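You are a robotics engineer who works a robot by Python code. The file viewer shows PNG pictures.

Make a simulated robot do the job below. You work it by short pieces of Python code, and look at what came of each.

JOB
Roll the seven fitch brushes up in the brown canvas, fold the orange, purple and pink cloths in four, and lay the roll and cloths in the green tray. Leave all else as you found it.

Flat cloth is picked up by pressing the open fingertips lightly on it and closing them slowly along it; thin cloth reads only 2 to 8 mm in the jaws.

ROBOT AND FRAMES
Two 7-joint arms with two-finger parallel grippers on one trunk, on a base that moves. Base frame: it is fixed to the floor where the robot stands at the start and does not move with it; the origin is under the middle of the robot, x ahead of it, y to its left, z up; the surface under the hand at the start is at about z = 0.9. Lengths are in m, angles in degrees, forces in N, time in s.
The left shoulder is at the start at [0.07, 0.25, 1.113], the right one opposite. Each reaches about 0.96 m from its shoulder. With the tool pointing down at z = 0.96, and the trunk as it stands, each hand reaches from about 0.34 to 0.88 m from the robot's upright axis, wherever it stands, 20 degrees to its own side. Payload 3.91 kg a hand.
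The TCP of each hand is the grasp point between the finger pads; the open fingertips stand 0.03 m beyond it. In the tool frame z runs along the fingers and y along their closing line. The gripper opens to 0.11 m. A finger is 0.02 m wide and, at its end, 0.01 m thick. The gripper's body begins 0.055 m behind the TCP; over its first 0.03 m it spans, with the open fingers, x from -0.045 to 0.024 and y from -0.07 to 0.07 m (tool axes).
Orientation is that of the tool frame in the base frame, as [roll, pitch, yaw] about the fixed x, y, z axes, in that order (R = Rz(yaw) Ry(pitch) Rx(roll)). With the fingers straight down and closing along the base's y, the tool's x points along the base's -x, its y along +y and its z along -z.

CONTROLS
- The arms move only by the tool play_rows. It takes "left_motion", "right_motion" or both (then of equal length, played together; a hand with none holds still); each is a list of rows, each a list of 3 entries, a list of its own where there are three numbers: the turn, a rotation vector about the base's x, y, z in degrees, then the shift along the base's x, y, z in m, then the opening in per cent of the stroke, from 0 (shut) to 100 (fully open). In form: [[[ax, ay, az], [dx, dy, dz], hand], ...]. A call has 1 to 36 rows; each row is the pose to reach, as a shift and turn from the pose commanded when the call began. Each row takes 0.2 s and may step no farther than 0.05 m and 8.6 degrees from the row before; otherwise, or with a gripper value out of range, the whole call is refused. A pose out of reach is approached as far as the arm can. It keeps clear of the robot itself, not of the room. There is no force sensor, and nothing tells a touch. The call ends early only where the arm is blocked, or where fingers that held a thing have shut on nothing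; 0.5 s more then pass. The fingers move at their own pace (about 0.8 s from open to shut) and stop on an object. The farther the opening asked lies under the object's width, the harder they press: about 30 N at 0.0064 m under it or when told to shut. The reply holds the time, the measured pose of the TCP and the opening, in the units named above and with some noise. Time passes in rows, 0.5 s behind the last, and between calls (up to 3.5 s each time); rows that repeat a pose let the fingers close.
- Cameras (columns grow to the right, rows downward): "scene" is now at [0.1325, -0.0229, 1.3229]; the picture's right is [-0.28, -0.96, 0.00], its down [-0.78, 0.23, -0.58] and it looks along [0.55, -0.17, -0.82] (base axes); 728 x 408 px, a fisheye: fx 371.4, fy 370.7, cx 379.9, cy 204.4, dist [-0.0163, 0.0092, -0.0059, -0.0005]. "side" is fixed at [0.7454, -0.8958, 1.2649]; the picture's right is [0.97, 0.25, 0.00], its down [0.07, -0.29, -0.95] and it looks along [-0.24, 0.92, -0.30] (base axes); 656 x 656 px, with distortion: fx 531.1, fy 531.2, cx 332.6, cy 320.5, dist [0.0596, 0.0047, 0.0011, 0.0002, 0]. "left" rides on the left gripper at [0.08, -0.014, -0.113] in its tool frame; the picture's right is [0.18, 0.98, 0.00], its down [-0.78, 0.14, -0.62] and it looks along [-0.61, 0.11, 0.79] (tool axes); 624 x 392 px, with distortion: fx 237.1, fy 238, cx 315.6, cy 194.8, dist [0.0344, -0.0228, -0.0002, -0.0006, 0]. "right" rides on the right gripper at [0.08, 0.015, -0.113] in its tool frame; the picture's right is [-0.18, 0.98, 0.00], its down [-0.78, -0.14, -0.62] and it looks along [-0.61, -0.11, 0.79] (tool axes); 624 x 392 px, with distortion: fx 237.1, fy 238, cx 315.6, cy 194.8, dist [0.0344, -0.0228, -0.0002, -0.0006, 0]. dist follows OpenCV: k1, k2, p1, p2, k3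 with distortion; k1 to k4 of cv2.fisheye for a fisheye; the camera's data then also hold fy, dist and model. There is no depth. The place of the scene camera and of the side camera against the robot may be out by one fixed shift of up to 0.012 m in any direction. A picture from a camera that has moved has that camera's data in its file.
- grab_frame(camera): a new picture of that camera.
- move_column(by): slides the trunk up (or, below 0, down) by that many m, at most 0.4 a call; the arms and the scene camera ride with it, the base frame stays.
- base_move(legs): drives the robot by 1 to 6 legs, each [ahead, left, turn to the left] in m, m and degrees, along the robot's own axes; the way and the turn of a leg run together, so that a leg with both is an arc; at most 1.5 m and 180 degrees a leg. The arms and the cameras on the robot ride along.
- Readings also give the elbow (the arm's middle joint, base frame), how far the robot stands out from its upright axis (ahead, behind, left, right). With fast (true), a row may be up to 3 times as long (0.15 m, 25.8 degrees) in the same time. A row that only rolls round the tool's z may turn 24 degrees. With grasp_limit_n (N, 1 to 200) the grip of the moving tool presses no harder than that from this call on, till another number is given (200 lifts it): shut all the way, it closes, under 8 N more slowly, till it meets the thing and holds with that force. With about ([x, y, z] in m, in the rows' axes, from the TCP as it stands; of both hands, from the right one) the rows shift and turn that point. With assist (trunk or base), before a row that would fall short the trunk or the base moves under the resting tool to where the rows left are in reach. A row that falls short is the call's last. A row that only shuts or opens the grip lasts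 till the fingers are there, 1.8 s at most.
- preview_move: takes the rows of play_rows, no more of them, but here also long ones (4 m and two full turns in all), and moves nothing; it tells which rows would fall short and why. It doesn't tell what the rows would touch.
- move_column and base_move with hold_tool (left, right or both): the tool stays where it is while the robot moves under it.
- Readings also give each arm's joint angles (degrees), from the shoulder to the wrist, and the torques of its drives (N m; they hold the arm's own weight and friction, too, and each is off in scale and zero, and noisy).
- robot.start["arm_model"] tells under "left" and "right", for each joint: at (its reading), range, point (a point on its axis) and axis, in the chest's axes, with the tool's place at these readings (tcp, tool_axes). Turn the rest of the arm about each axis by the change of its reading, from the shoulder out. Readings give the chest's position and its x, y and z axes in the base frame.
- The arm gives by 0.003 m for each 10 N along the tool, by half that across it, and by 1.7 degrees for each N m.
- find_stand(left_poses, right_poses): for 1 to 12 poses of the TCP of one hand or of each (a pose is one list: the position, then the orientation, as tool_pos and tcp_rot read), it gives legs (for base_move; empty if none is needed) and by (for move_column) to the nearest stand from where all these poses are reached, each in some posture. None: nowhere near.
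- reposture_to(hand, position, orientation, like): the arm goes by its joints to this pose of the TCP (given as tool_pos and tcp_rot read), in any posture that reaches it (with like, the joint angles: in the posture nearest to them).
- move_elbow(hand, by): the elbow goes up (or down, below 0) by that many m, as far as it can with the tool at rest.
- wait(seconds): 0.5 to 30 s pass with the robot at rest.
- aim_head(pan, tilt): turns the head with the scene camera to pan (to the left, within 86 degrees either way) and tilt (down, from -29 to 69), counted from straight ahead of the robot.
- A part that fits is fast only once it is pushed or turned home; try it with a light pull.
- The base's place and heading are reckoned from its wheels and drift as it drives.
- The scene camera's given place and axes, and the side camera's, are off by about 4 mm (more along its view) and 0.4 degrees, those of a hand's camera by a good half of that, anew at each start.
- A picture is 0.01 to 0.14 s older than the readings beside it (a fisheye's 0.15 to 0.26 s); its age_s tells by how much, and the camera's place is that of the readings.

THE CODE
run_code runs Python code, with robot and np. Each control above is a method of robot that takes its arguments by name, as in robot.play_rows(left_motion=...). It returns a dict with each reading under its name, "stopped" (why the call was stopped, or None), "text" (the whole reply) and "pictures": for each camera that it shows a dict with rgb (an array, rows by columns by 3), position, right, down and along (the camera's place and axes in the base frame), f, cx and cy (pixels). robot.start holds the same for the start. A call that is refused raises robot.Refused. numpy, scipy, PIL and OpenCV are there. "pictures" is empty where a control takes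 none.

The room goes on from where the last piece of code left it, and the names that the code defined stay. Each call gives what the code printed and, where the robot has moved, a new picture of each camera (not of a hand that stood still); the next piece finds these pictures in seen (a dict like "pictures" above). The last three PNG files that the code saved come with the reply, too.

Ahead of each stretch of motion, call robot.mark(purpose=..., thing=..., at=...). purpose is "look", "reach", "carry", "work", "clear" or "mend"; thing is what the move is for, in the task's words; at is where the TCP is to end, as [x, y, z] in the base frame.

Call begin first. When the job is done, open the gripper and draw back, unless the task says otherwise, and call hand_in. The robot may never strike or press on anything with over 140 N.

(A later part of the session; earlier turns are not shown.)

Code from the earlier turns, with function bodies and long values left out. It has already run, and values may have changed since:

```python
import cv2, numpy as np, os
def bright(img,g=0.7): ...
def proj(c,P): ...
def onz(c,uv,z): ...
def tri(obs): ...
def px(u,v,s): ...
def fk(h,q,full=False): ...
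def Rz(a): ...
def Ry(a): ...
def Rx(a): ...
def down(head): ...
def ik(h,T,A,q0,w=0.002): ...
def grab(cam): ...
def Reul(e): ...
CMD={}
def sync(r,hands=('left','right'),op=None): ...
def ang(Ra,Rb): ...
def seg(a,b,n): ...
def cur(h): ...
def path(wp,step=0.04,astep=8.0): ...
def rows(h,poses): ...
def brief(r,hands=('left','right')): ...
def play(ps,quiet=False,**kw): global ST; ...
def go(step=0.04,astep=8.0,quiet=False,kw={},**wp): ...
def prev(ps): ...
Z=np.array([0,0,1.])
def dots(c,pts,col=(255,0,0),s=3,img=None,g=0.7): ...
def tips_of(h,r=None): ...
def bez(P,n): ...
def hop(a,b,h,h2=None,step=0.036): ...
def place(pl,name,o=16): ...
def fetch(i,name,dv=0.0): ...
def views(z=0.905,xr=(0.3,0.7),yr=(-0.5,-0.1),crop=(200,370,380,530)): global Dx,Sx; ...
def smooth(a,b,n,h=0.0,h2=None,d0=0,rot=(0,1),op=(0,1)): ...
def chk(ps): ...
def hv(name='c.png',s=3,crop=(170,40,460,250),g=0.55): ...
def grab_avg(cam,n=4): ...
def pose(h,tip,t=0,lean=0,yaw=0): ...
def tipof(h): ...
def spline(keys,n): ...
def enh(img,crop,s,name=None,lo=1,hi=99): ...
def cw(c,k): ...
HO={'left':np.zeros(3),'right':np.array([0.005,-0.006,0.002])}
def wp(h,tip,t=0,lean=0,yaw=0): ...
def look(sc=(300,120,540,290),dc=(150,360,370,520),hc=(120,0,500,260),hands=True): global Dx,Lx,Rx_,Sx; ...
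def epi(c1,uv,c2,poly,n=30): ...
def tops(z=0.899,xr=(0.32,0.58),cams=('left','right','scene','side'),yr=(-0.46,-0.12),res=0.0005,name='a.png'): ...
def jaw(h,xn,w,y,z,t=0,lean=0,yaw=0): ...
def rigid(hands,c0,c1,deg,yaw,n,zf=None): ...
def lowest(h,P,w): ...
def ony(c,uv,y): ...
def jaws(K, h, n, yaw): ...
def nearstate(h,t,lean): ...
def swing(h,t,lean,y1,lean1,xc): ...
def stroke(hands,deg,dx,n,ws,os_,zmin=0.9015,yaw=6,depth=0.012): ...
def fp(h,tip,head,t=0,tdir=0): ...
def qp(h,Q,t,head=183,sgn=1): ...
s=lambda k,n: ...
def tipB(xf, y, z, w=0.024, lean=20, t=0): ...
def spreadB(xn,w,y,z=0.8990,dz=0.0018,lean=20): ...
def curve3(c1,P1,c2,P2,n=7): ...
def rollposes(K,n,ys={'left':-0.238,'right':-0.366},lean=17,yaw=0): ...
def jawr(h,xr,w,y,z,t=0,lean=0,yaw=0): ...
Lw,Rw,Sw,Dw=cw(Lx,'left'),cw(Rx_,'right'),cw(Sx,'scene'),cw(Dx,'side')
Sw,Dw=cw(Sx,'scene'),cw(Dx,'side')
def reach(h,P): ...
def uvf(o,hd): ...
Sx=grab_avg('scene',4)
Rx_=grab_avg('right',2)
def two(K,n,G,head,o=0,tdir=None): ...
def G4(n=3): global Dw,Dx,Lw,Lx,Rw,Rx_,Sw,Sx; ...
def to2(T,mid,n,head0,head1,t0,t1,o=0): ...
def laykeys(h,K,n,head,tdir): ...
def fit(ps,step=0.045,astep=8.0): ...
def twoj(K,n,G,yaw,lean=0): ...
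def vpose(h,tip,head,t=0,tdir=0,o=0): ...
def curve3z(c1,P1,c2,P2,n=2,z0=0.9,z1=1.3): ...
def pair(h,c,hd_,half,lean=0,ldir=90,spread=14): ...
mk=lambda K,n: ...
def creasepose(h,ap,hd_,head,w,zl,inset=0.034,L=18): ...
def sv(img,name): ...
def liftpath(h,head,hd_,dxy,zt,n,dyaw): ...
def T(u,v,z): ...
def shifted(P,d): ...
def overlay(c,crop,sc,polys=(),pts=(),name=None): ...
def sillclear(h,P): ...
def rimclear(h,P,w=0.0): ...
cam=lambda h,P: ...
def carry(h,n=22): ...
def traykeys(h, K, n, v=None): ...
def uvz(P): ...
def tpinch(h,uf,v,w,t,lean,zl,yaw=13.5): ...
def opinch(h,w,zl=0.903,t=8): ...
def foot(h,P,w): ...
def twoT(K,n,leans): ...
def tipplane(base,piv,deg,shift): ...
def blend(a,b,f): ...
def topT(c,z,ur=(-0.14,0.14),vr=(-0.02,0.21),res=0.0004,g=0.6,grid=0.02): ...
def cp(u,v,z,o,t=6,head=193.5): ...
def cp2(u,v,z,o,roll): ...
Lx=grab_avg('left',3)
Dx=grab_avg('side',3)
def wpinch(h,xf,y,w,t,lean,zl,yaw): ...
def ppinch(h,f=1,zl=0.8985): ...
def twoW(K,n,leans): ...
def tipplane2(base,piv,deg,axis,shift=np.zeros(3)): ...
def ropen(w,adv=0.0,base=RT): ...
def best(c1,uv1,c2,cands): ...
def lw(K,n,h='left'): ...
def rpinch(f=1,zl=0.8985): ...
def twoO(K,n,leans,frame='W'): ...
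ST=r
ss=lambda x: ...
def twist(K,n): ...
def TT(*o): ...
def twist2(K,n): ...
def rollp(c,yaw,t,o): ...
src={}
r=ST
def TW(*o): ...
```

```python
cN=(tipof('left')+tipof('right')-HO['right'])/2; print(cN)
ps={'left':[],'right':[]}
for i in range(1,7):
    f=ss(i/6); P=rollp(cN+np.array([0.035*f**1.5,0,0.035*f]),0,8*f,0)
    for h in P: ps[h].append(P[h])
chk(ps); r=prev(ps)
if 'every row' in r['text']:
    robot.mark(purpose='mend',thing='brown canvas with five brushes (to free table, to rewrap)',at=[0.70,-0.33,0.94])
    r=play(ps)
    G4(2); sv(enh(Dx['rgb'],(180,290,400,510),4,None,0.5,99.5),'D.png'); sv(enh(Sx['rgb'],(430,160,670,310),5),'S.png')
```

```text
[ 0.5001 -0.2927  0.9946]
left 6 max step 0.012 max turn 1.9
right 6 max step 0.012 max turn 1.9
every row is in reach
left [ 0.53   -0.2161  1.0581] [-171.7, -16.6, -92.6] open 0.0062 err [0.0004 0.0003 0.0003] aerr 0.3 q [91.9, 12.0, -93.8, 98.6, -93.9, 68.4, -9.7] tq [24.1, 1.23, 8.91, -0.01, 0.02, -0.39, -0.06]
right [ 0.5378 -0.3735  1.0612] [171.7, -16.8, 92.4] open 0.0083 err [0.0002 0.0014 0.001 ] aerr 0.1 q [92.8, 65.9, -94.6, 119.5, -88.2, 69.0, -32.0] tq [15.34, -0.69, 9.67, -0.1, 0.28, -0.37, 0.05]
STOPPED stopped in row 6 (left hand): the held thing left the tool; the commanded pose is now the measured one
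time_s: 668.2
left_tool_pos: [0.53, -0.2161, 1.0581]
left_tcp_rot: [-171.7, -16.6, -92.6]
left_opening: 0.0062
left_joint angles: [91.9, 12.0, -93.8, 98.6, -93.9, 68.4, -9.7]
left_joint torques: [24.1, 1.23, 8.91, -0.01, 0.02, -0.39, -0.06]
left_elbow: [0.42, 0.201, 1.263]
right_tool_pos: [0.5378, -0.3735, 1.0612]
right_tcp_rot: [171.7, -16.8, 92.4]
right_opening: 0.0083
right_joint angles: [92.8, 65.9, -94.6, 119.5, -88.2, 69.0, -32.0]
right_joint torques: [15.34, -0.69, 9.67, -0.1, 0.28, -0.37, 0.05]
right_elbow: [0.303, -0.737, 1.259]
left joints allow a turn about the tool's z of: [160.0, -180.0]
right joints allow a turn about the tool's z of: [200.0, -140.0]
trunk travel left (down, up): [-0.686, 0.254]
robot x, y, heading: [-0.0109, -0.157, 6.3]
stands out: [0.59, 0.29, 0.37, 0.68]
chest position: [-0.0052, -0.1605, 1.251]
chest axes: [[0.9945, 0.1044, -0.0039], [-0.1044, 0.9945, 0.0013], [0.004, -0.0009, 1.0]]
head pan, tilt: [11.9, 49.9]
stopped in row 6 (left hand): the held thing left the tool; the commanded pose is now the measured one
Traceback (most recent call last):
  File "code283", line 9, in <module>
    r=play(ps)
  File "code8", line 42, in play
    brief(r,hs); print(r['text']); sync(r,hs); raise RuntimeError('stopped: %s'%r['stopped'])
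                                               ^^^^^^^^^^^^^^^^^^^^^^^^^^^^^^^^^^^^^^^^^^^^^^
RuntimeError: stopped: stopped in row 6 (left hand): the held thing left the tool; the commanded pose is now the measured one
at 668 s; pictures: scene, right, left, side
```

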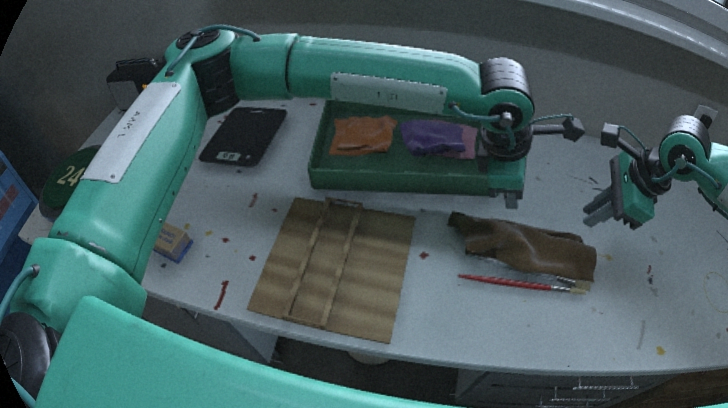

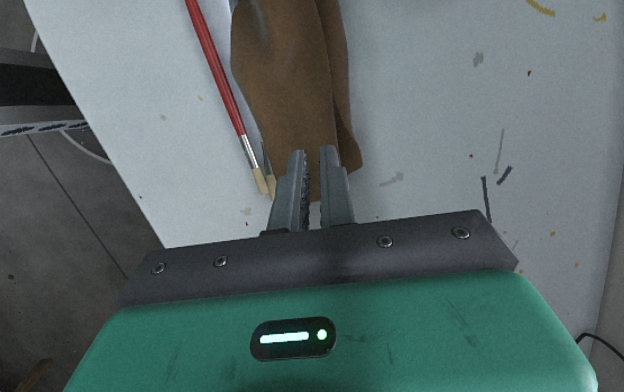

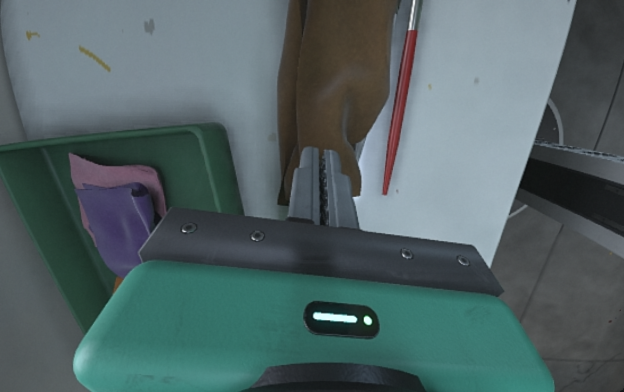

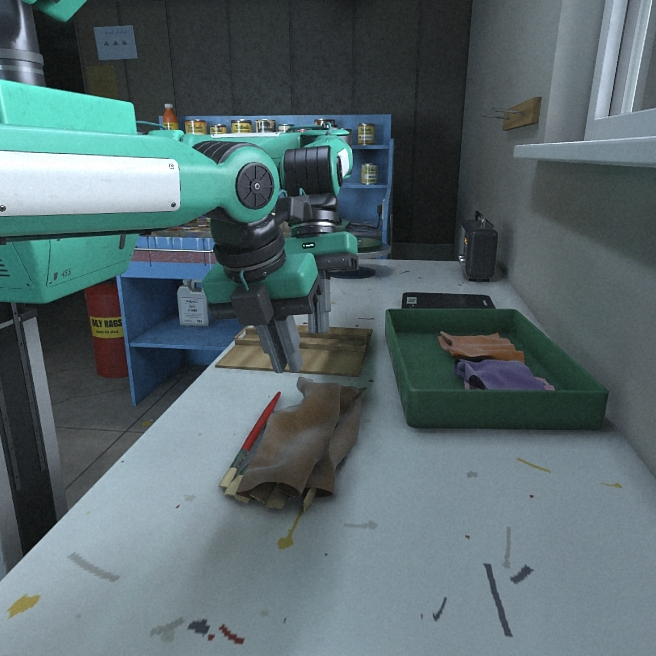

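```python
G4(8)
sv(enh(Dx['rgb'],(205,365,385,525),6,None,0.5,99.5),'D.png'); sv(enh(Sx['rgb'],(430,195,620,310),6),'S.png')
tops(0.905,xr=(0.44,0.64),cams=('left','right','scene','side'),yr=(-0.48,-0.10),res=0.0005,name='a.png')
r=robot.grab_frame(camera='left'); print(r['left_opening'],r['right_opening'])
```

```text
Traceback (most recent call last):
  File "code284", line 4, in <module>
    r=robot.grab_frame(camera='left'); print(r['left_opening'],r['right_opening'])
                                             ~^^^^^^^^^^^^^^^^
KeyError: 'left_opening'
at 668 s; pictures: D.png, S.png, a.png
```

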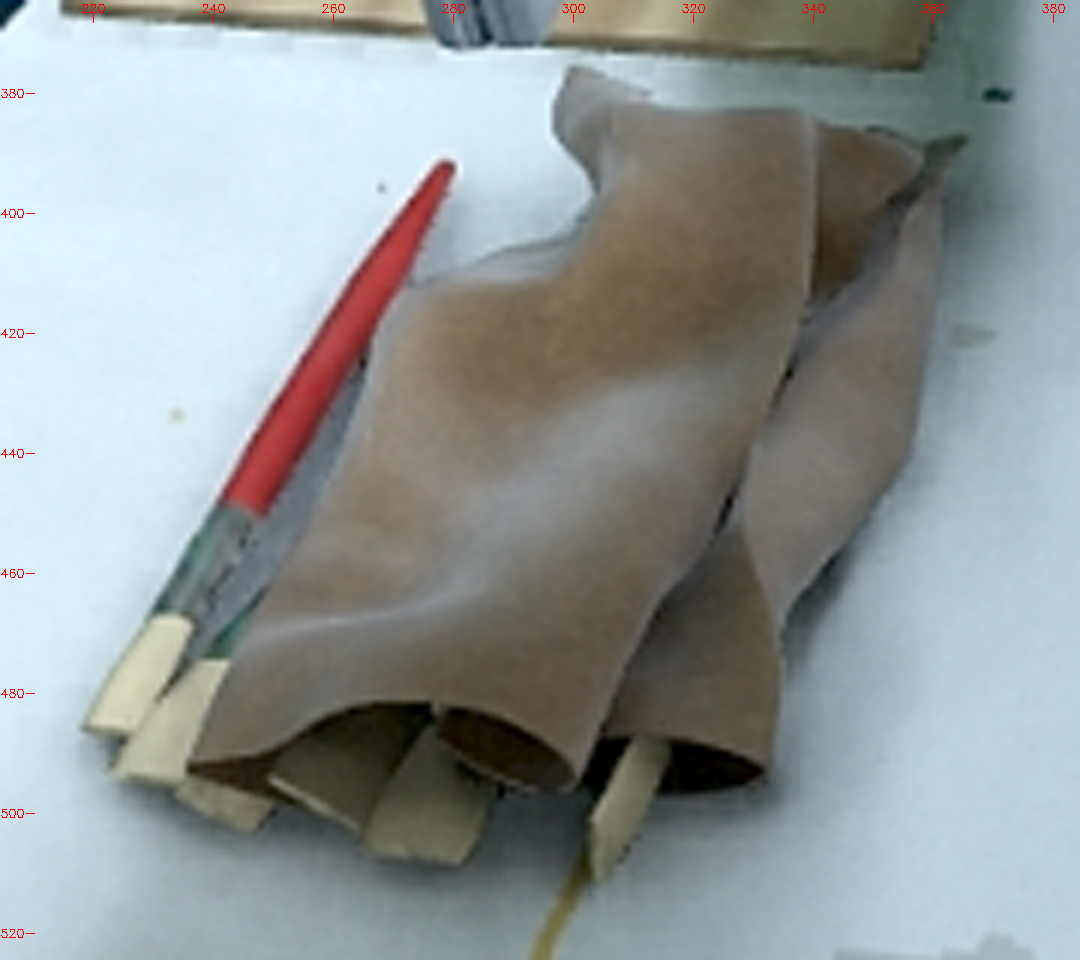

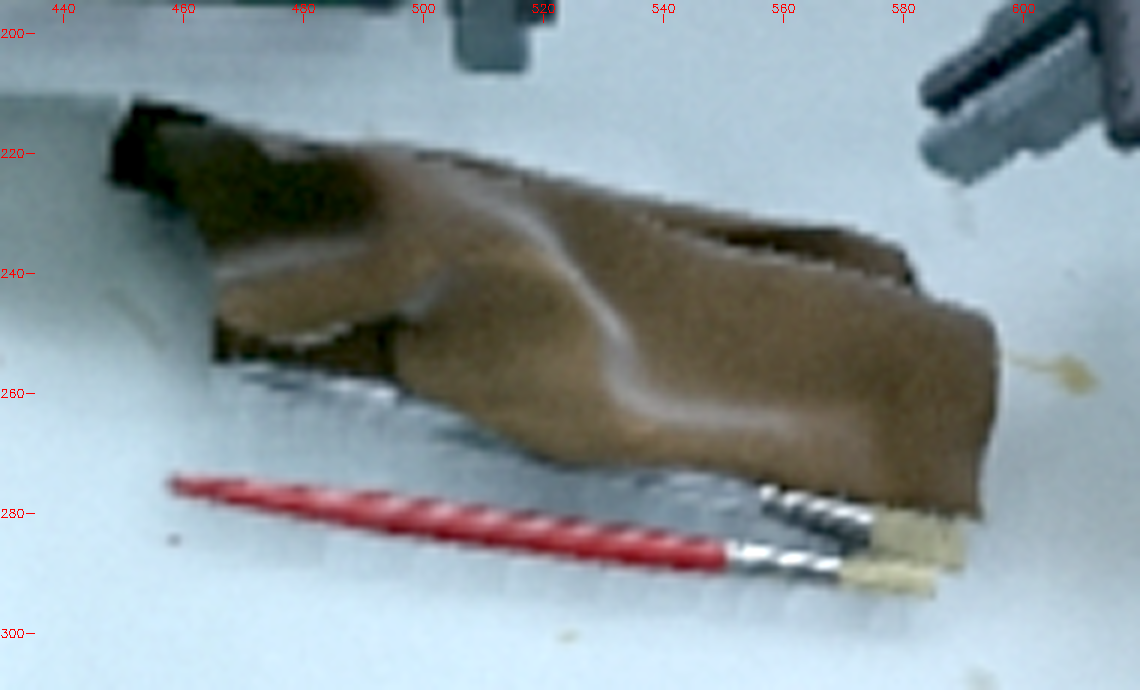

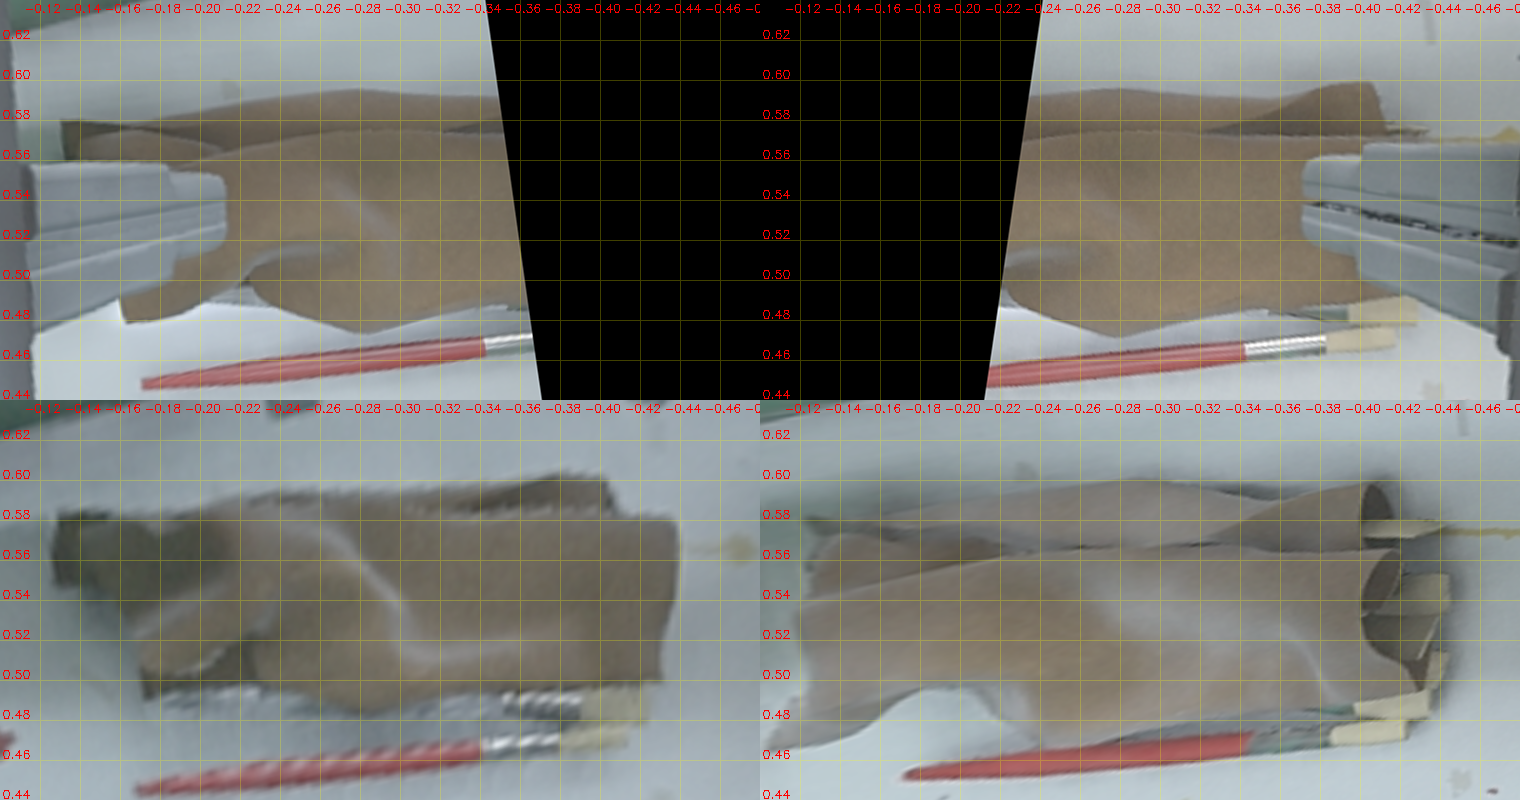

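```python
sv(enh(Lx['rgb'],(260,0,440,230),5,None,0.5,99.5),'H.png'); sv(enh(Rx_['rgb'],(180,0,380,220),5,None,0.5,99.5),'R.png')
edgeD=[(236,492),(243,473),(252,458),(259,443),(265,428),(268,418),(273,412),(283,408.5),(293,405),(300,401),(303,396),(299,391),(297,385),(299,378),(301,376)]
for uv in [(593,281),(575,279),(556,274),(540,272),(523,272),(510,265),(497,257),(495,249),(488,250),(478,252),(468,248),(465,255)]:
    p,e=epi(Sw,np.array(uv,float),Dw,edgeD); print(uv,p.round(3),e[0],proj(Lw,p).round(0),proj(Rw,p).round(0))
```

```text
(593, 281) [ 0.496 -0.428  0.91 ] 0.0001 [408. -92.] [285. 199.]
(575, 279) [ 0.491 -0.388  0.911] 0.0001 [403. -36.] [273. 170.]
(556, 274) [ 0.488 -0.346  0.917] 0.0001 [394.  18.] [262. 135.]
(540, 272) [ 0.483 -0.313  0.918] 0.0001 [390.  58.] [249. 104.]
(523, 272) [ 0.476 -0.281  0.917] 0.0001 [388.  95.] [233.  72.]
(510, 265) [ 0.483 -0.255  0.918] 0.0 [375. 120.] [232.  40.]
(497, 257) [ 0.495 -0.23   0.915] 0.0001 [358. 141.] [238.   7.]
(495, 249) [ 0.506 -0.222  0.923] 0.0 [348. 147.] [245.  -8.]
(488, 250) [ 0.503 -0.21   0.919] 0.0 [348. 157.] [239. -22.]
(478, 252) [ 0.498 -0.194  0.912] 0.0 [348. 171.] [230. -39.]
(468, 248) [ 0.487 -0.173  0.933] 0.0 [355. 195.] [203. -82.]
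(465, 255) [ 0.483 -0.171  0.915] 0.0 [357. 191.] [206. -69.]
at 668 s; pictures: H.png, R.png
```

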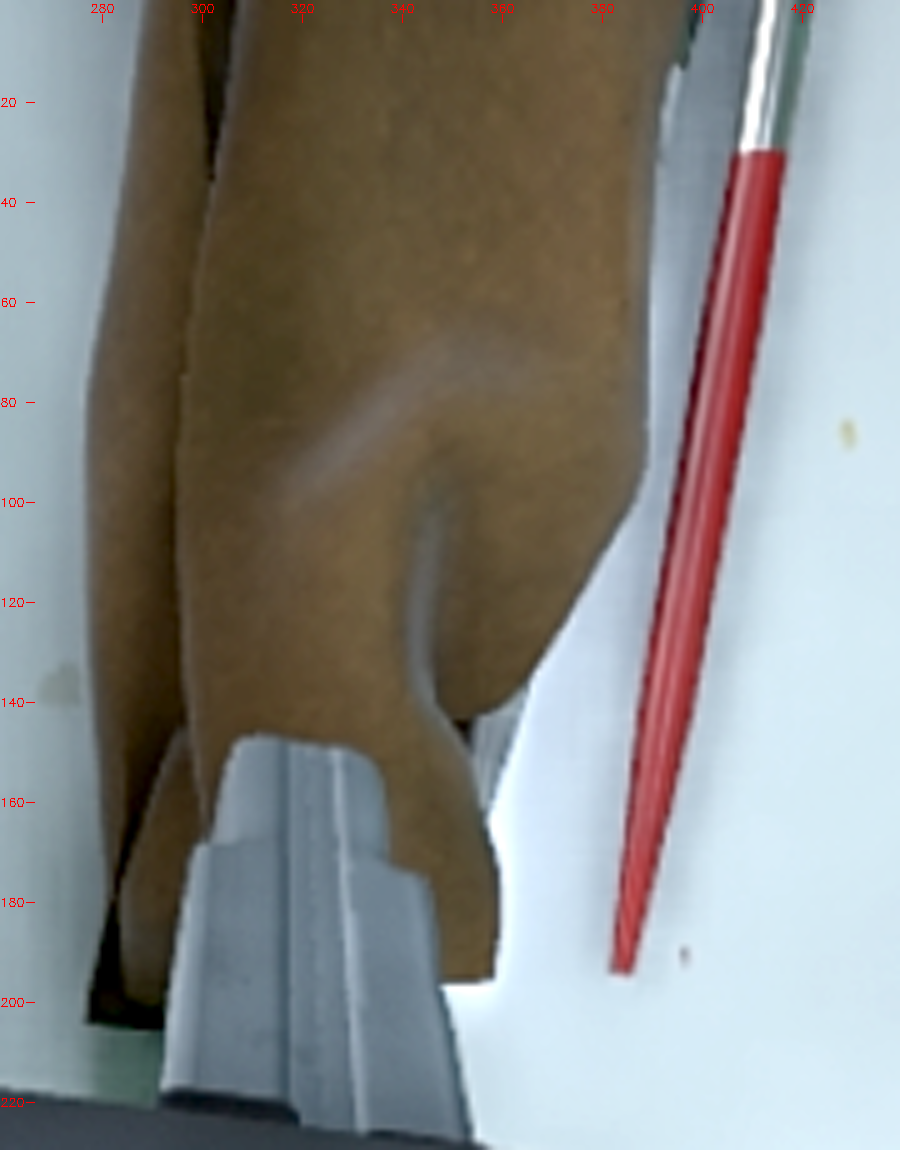

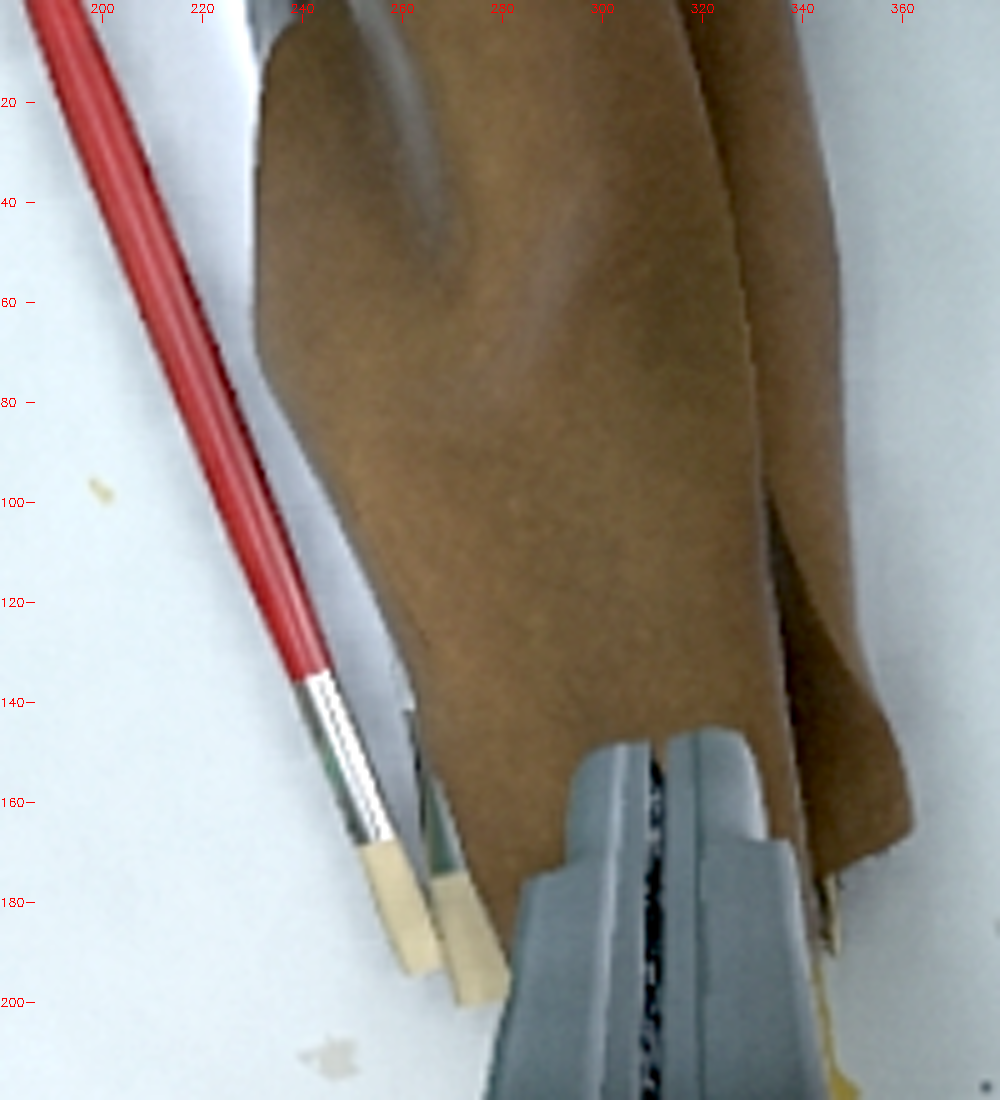

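```python
print({h:(tipof(h).round(3),CMD[h]['o']) for h in CMD})
w=0.038
PL=wpinch('left',0.516,-0.197,w,0,10,0.9125,0); PR=wpinch('right',0.516,-0.385,w,3,10,0.9085,0)
ps={}
for h,P in (('left',PL),('right',PR)):
    a=cur(h); Ph=(P[0]+Z*0.035,P[1],P[2]); ps[h]=[blend(a,Ph,0.5*ss(i/7)+0.5*i/7) for i in range(1,8)]
chk(ps); print([round(float(np.linalg.norm(cam('left',a_)-cam('right',b_))),3) for a_,b_ in zip(ps['left'],ps['right'])])
r=prev(ps)
if 'every row' in r['text']:
    robot.mark(purpose='mend',thing='near edge of the brown canvas',at=list(map(float,PL[0])))
    r=play(ps,grasp_limit_n=200)
    G4(4)
    a=overlay(Lw,(220,40,440,220),4,foot('left',PL,w)); b=overlay(Rw,(190,40,410,220),4,foot('right',PR,w)); sv(np.hstack([a,b]),'H.png')
    overlay(Dw,(205,365,385,525),6,foot('left',PL,w)+foot('right',PR,w),[],'D.png')
```

```text
{'left': (array([ 0.534, -0.225,  1.03 ]), 0), 'right': (array([ 0.542, -0.365,  1.033]), 0)}
left 7 max step 0.016 max turn 1.9
right 7 max step 0.017 max turn 1.5
[0.066, 0.068, 0.07, 0.073, 0.076, 0.079, 0.081]
every row is in reach
left [ 0.4969 -0.1925  0.9791] [179.8, -10.0, -90.0] open 0.0378 err [-0.0001 -0.0007  0.0003] aerr 0.2 q [87.0, 11.9, -98.9, 98.8, -92.9, 71.1, -8.9] tq [24.03, 0.14, 9.02, 1.01, 0.1, -0.12, -0.08]
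right [ 0.5    -0.3962  0.9782] [176.8, -9.9, 90.7] open 0.0377 err [-0.0005  0.     -0.0001] aerr 0.2 q [86.0, 66.7, -99.3, 121.9, -96.5, 69.6, -28.9] tq [14.27, 0.61, 9.0, 0.93, 0.26, -0.18, -0.02]
at 670 s; pictures: scene, right, left, side, H.png, D.png
```

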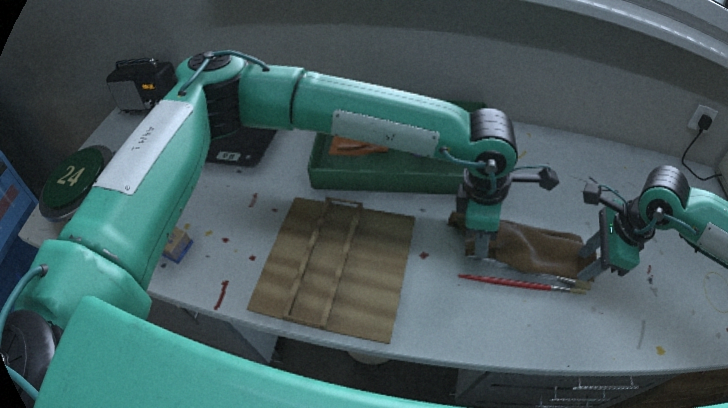

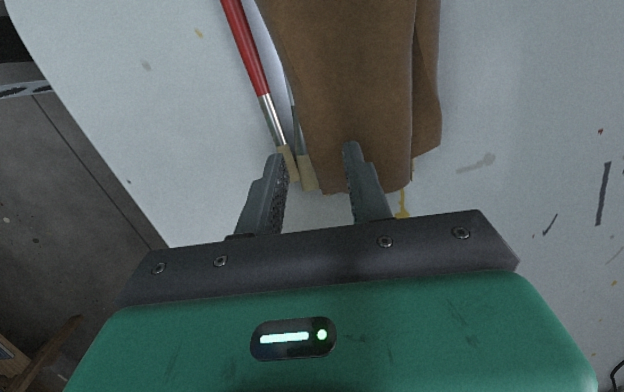

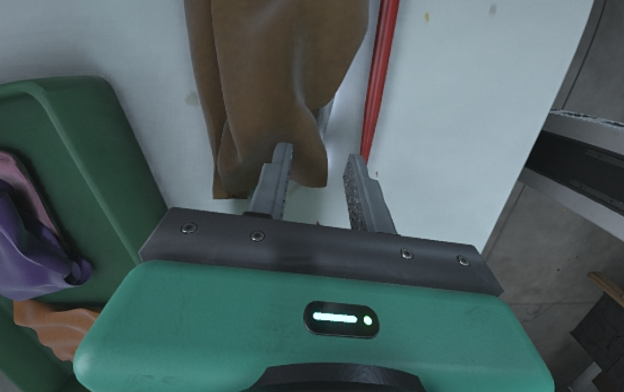

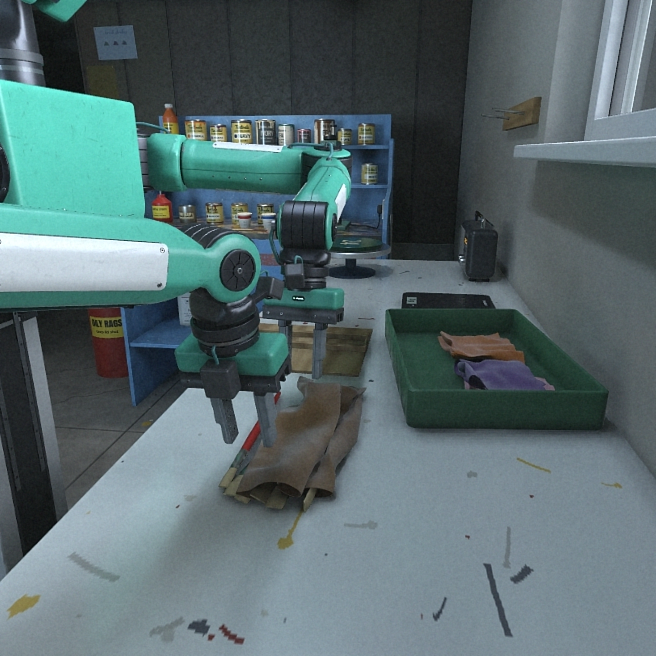

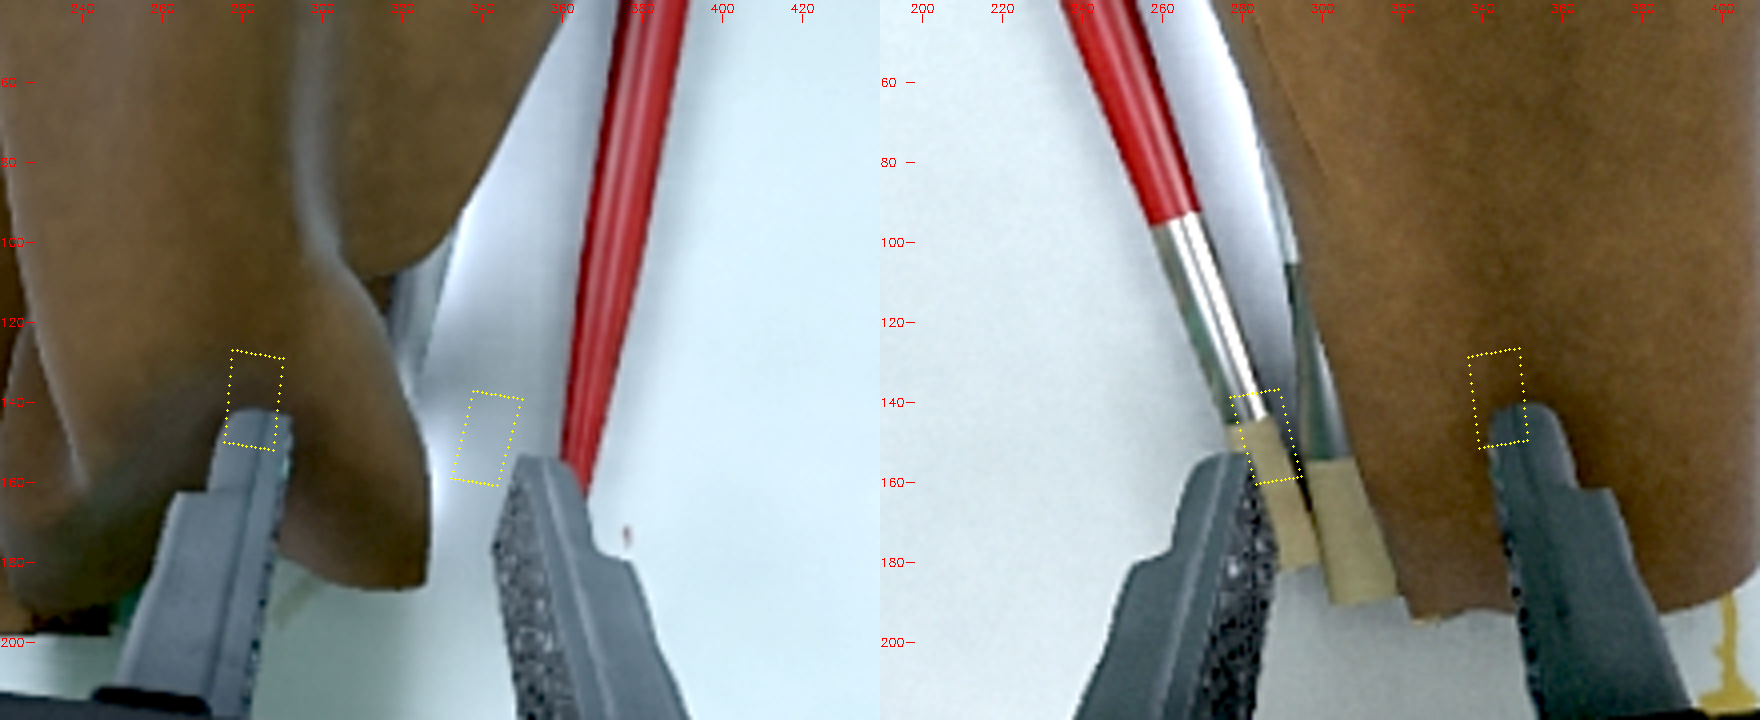

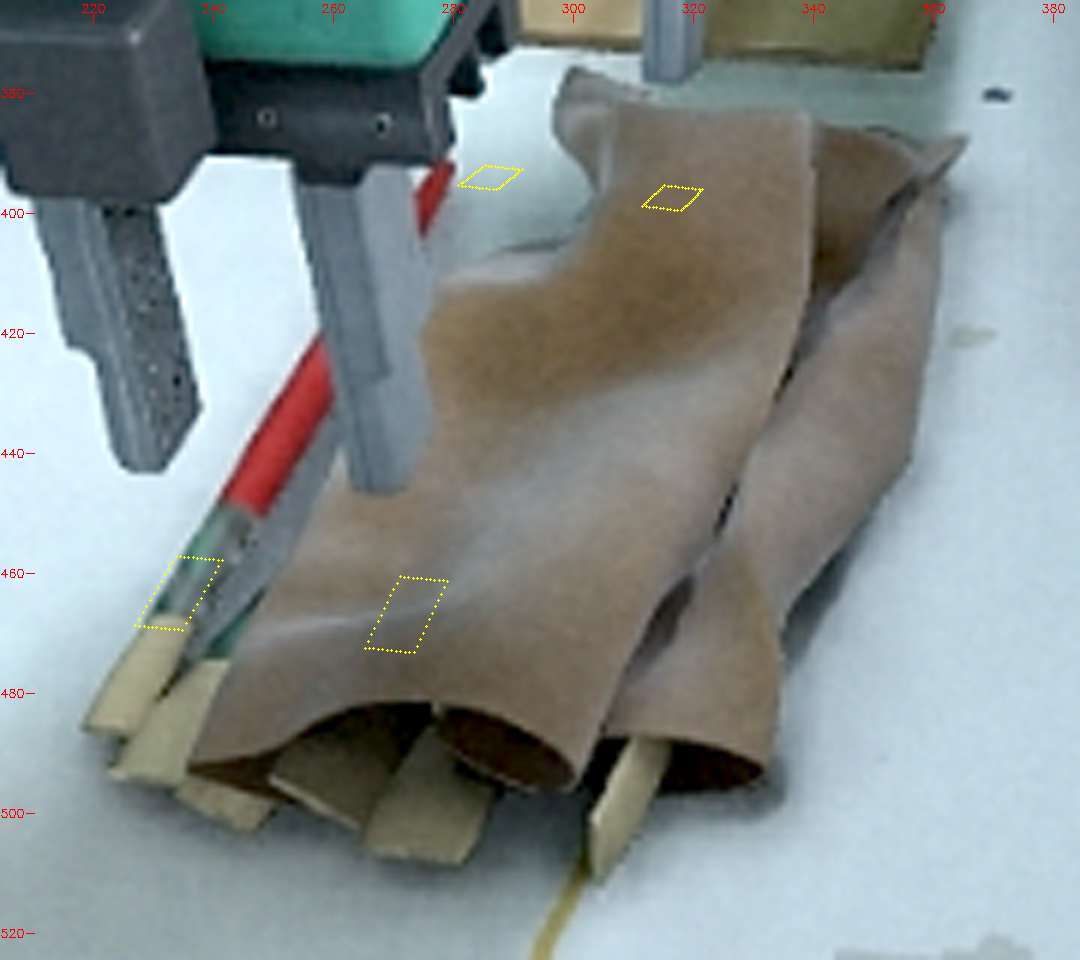

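```python
w=0.035
PL=wpinch('left',0.514,-0.197,w,0,10,0.9125,0); PR=wpinch('right',0.514,-0.383,w,3,10,0.9088,0)
ps={h:[blend(cur(h),P,f) for f in (0.3,0.6,0.85,1.0)] for h,P in (('left',PL),('right',PR))}
r=play(ps)
G4(2); sv(enh(Dx['rgb'],(205,365,385,525),6,None,0.5,99.5),'D.png'); sv(np.hstack([enh(Lx['rgb'],(220,40,440,220),4),enh(Rx_['rgb'],(190,40,410,220),4)]),'H.png')
```

```text
left [ 0.4964 -0.1917  0.9433] [179.7, -9.9, -90.0] open 0.0348 err [-0.0001  0.0001 -0.0005] aerr 0.3 q [84.1, 11.4, -101.0, 97.4, -95.8, 68.9, -9.2] tq [25.02, -0.41, 8.23, 1.91, -0.07, -0.21, 0.04]
right [ 0.5    -0.3944  0.9435] [176.8, -9.9, 90.8] open 0.0347 err [ 0.     -0.0002  0.    ] aerr 0.3 q [83.8, 65.4, -102.5, 120.4, -99.9, 65.5, -28.4] tq [13.99, 2.2, 9.29, 1.23, 0.29, -0.38, -0.13]
at 672 s; pictures: scene, right, left, side, D.png, H.png
```

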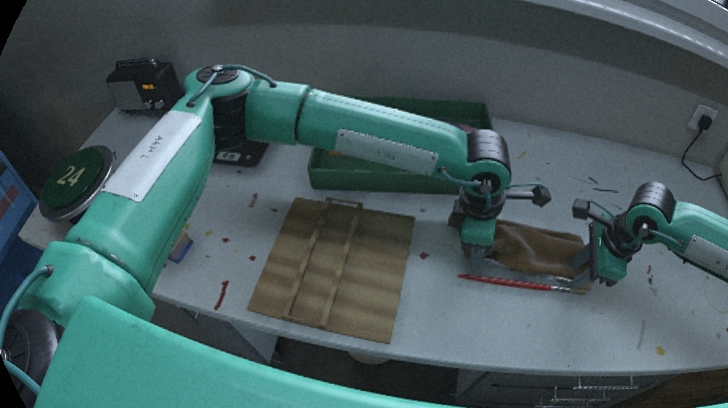

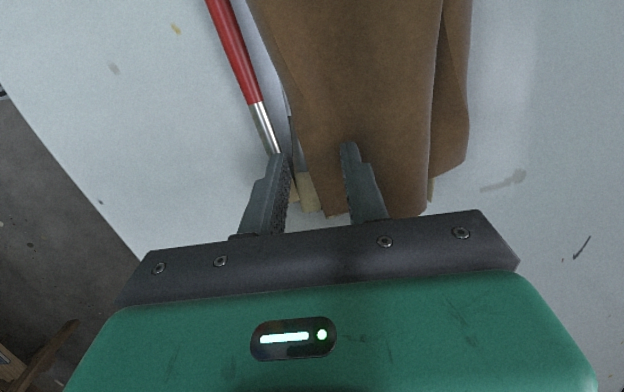

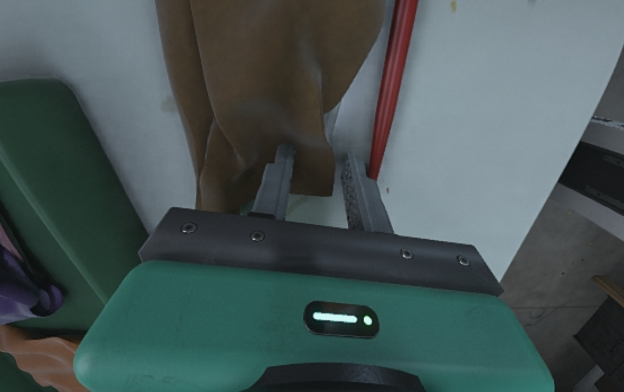

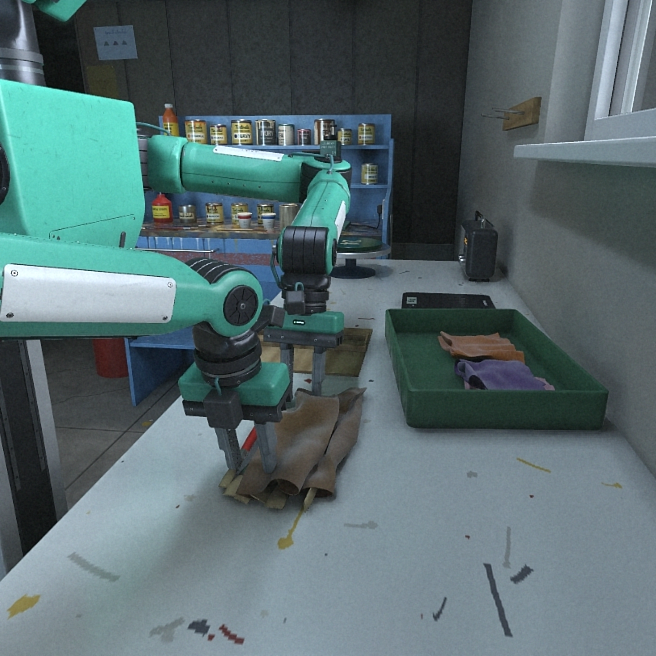

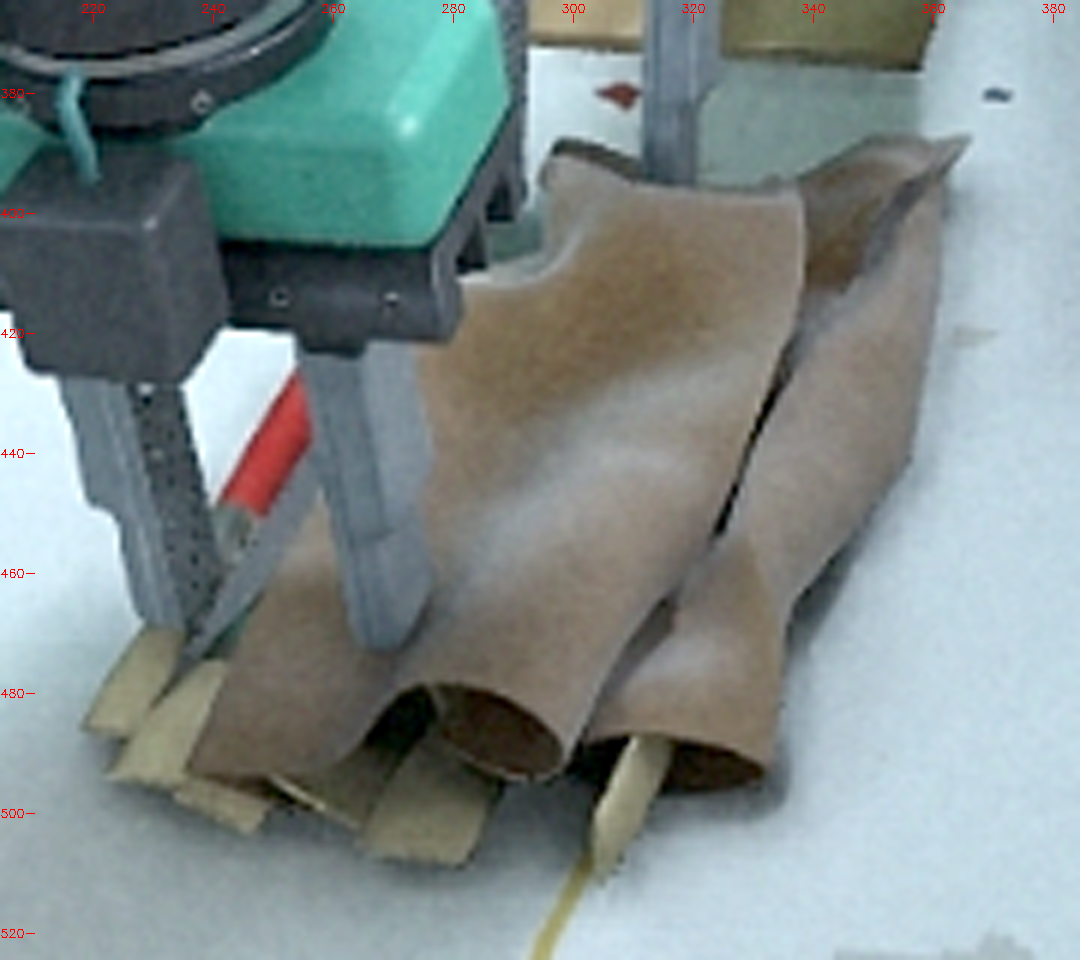

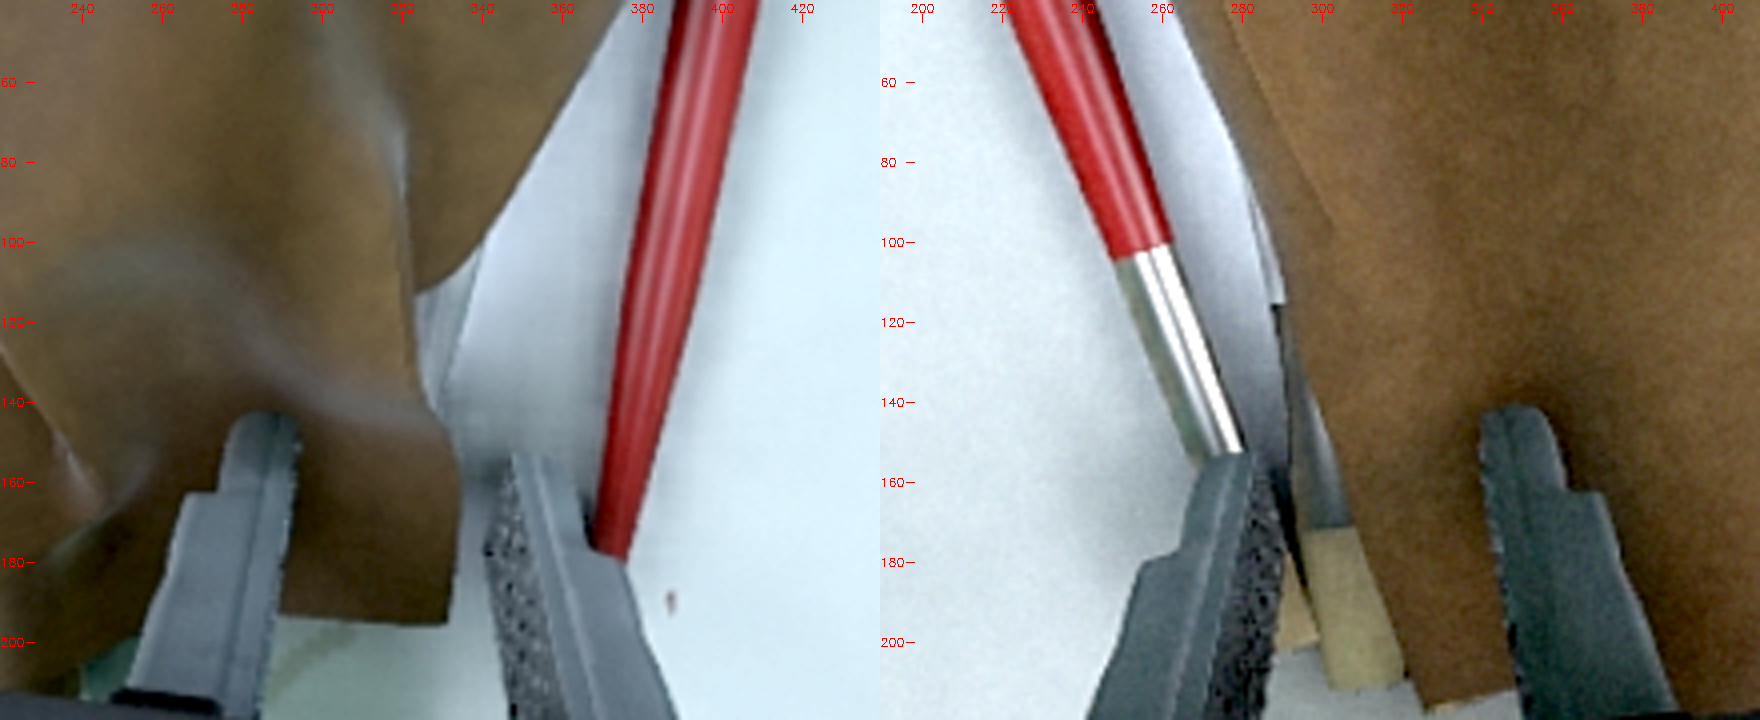

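```python
ps={'left':[],'right':[]}
ws=[0.035,0.029,0.023,0.017,0.011,0.005,0.003,0.003,0.003]
for i,w_ in enumerate(ws):
    xf=0.514-(0.035-w_)*0.4
    a=wpinch('left',xf,-0.197,w_,0,10,0.9105,0); b=wpinch('right',xf,-0.383,w_,3,10,0.9060,0)
    ps['left'].append((a[0],a[1],a[2] if i<6 else 0)); ps['right'].append((b[0],b[1],b[2] if i<6 else 0))
r=play(ps)
G4(2); sv(enh(Dx['rgb'],(205,365,385,525),6,None,0.5,99.5),'D.png'); sv(np.hstack([enh(Lx['rgb'],(220,40,440,220),4),enh(Rx_['rgb'],(190,40,410,220),4)]),'H.png')
```

```text
left [ 0.4996 -0.1919  0.9419] [179.8, -10.0, -90.0] open 0.0067 err [-0.0001 -0.0001  0.0001] aerr 0.2 q [84.0, 11.4, -101.0, 96.8, -95.7, 68.8, -9.8] tq [24.1, 0.12, 8.39, 1.93, 0.03, -0.13, 0.01]
right [ 0.5029 -0.3945  0.9397] [177.2, -10.0, 90.4] open 0.0019 err [-0.0003 -0.0003 -0.0001] aerr 0.3 q [83.4, 65.0, -102.4, 119.5, -99.6, 65.2, -28.5] tq [14.42, 2.06, 8.98, 1.69, 0.2, -0.29, -0.03]
at 675 s; pictures: scene, right, left, side, D.png, H.png
```

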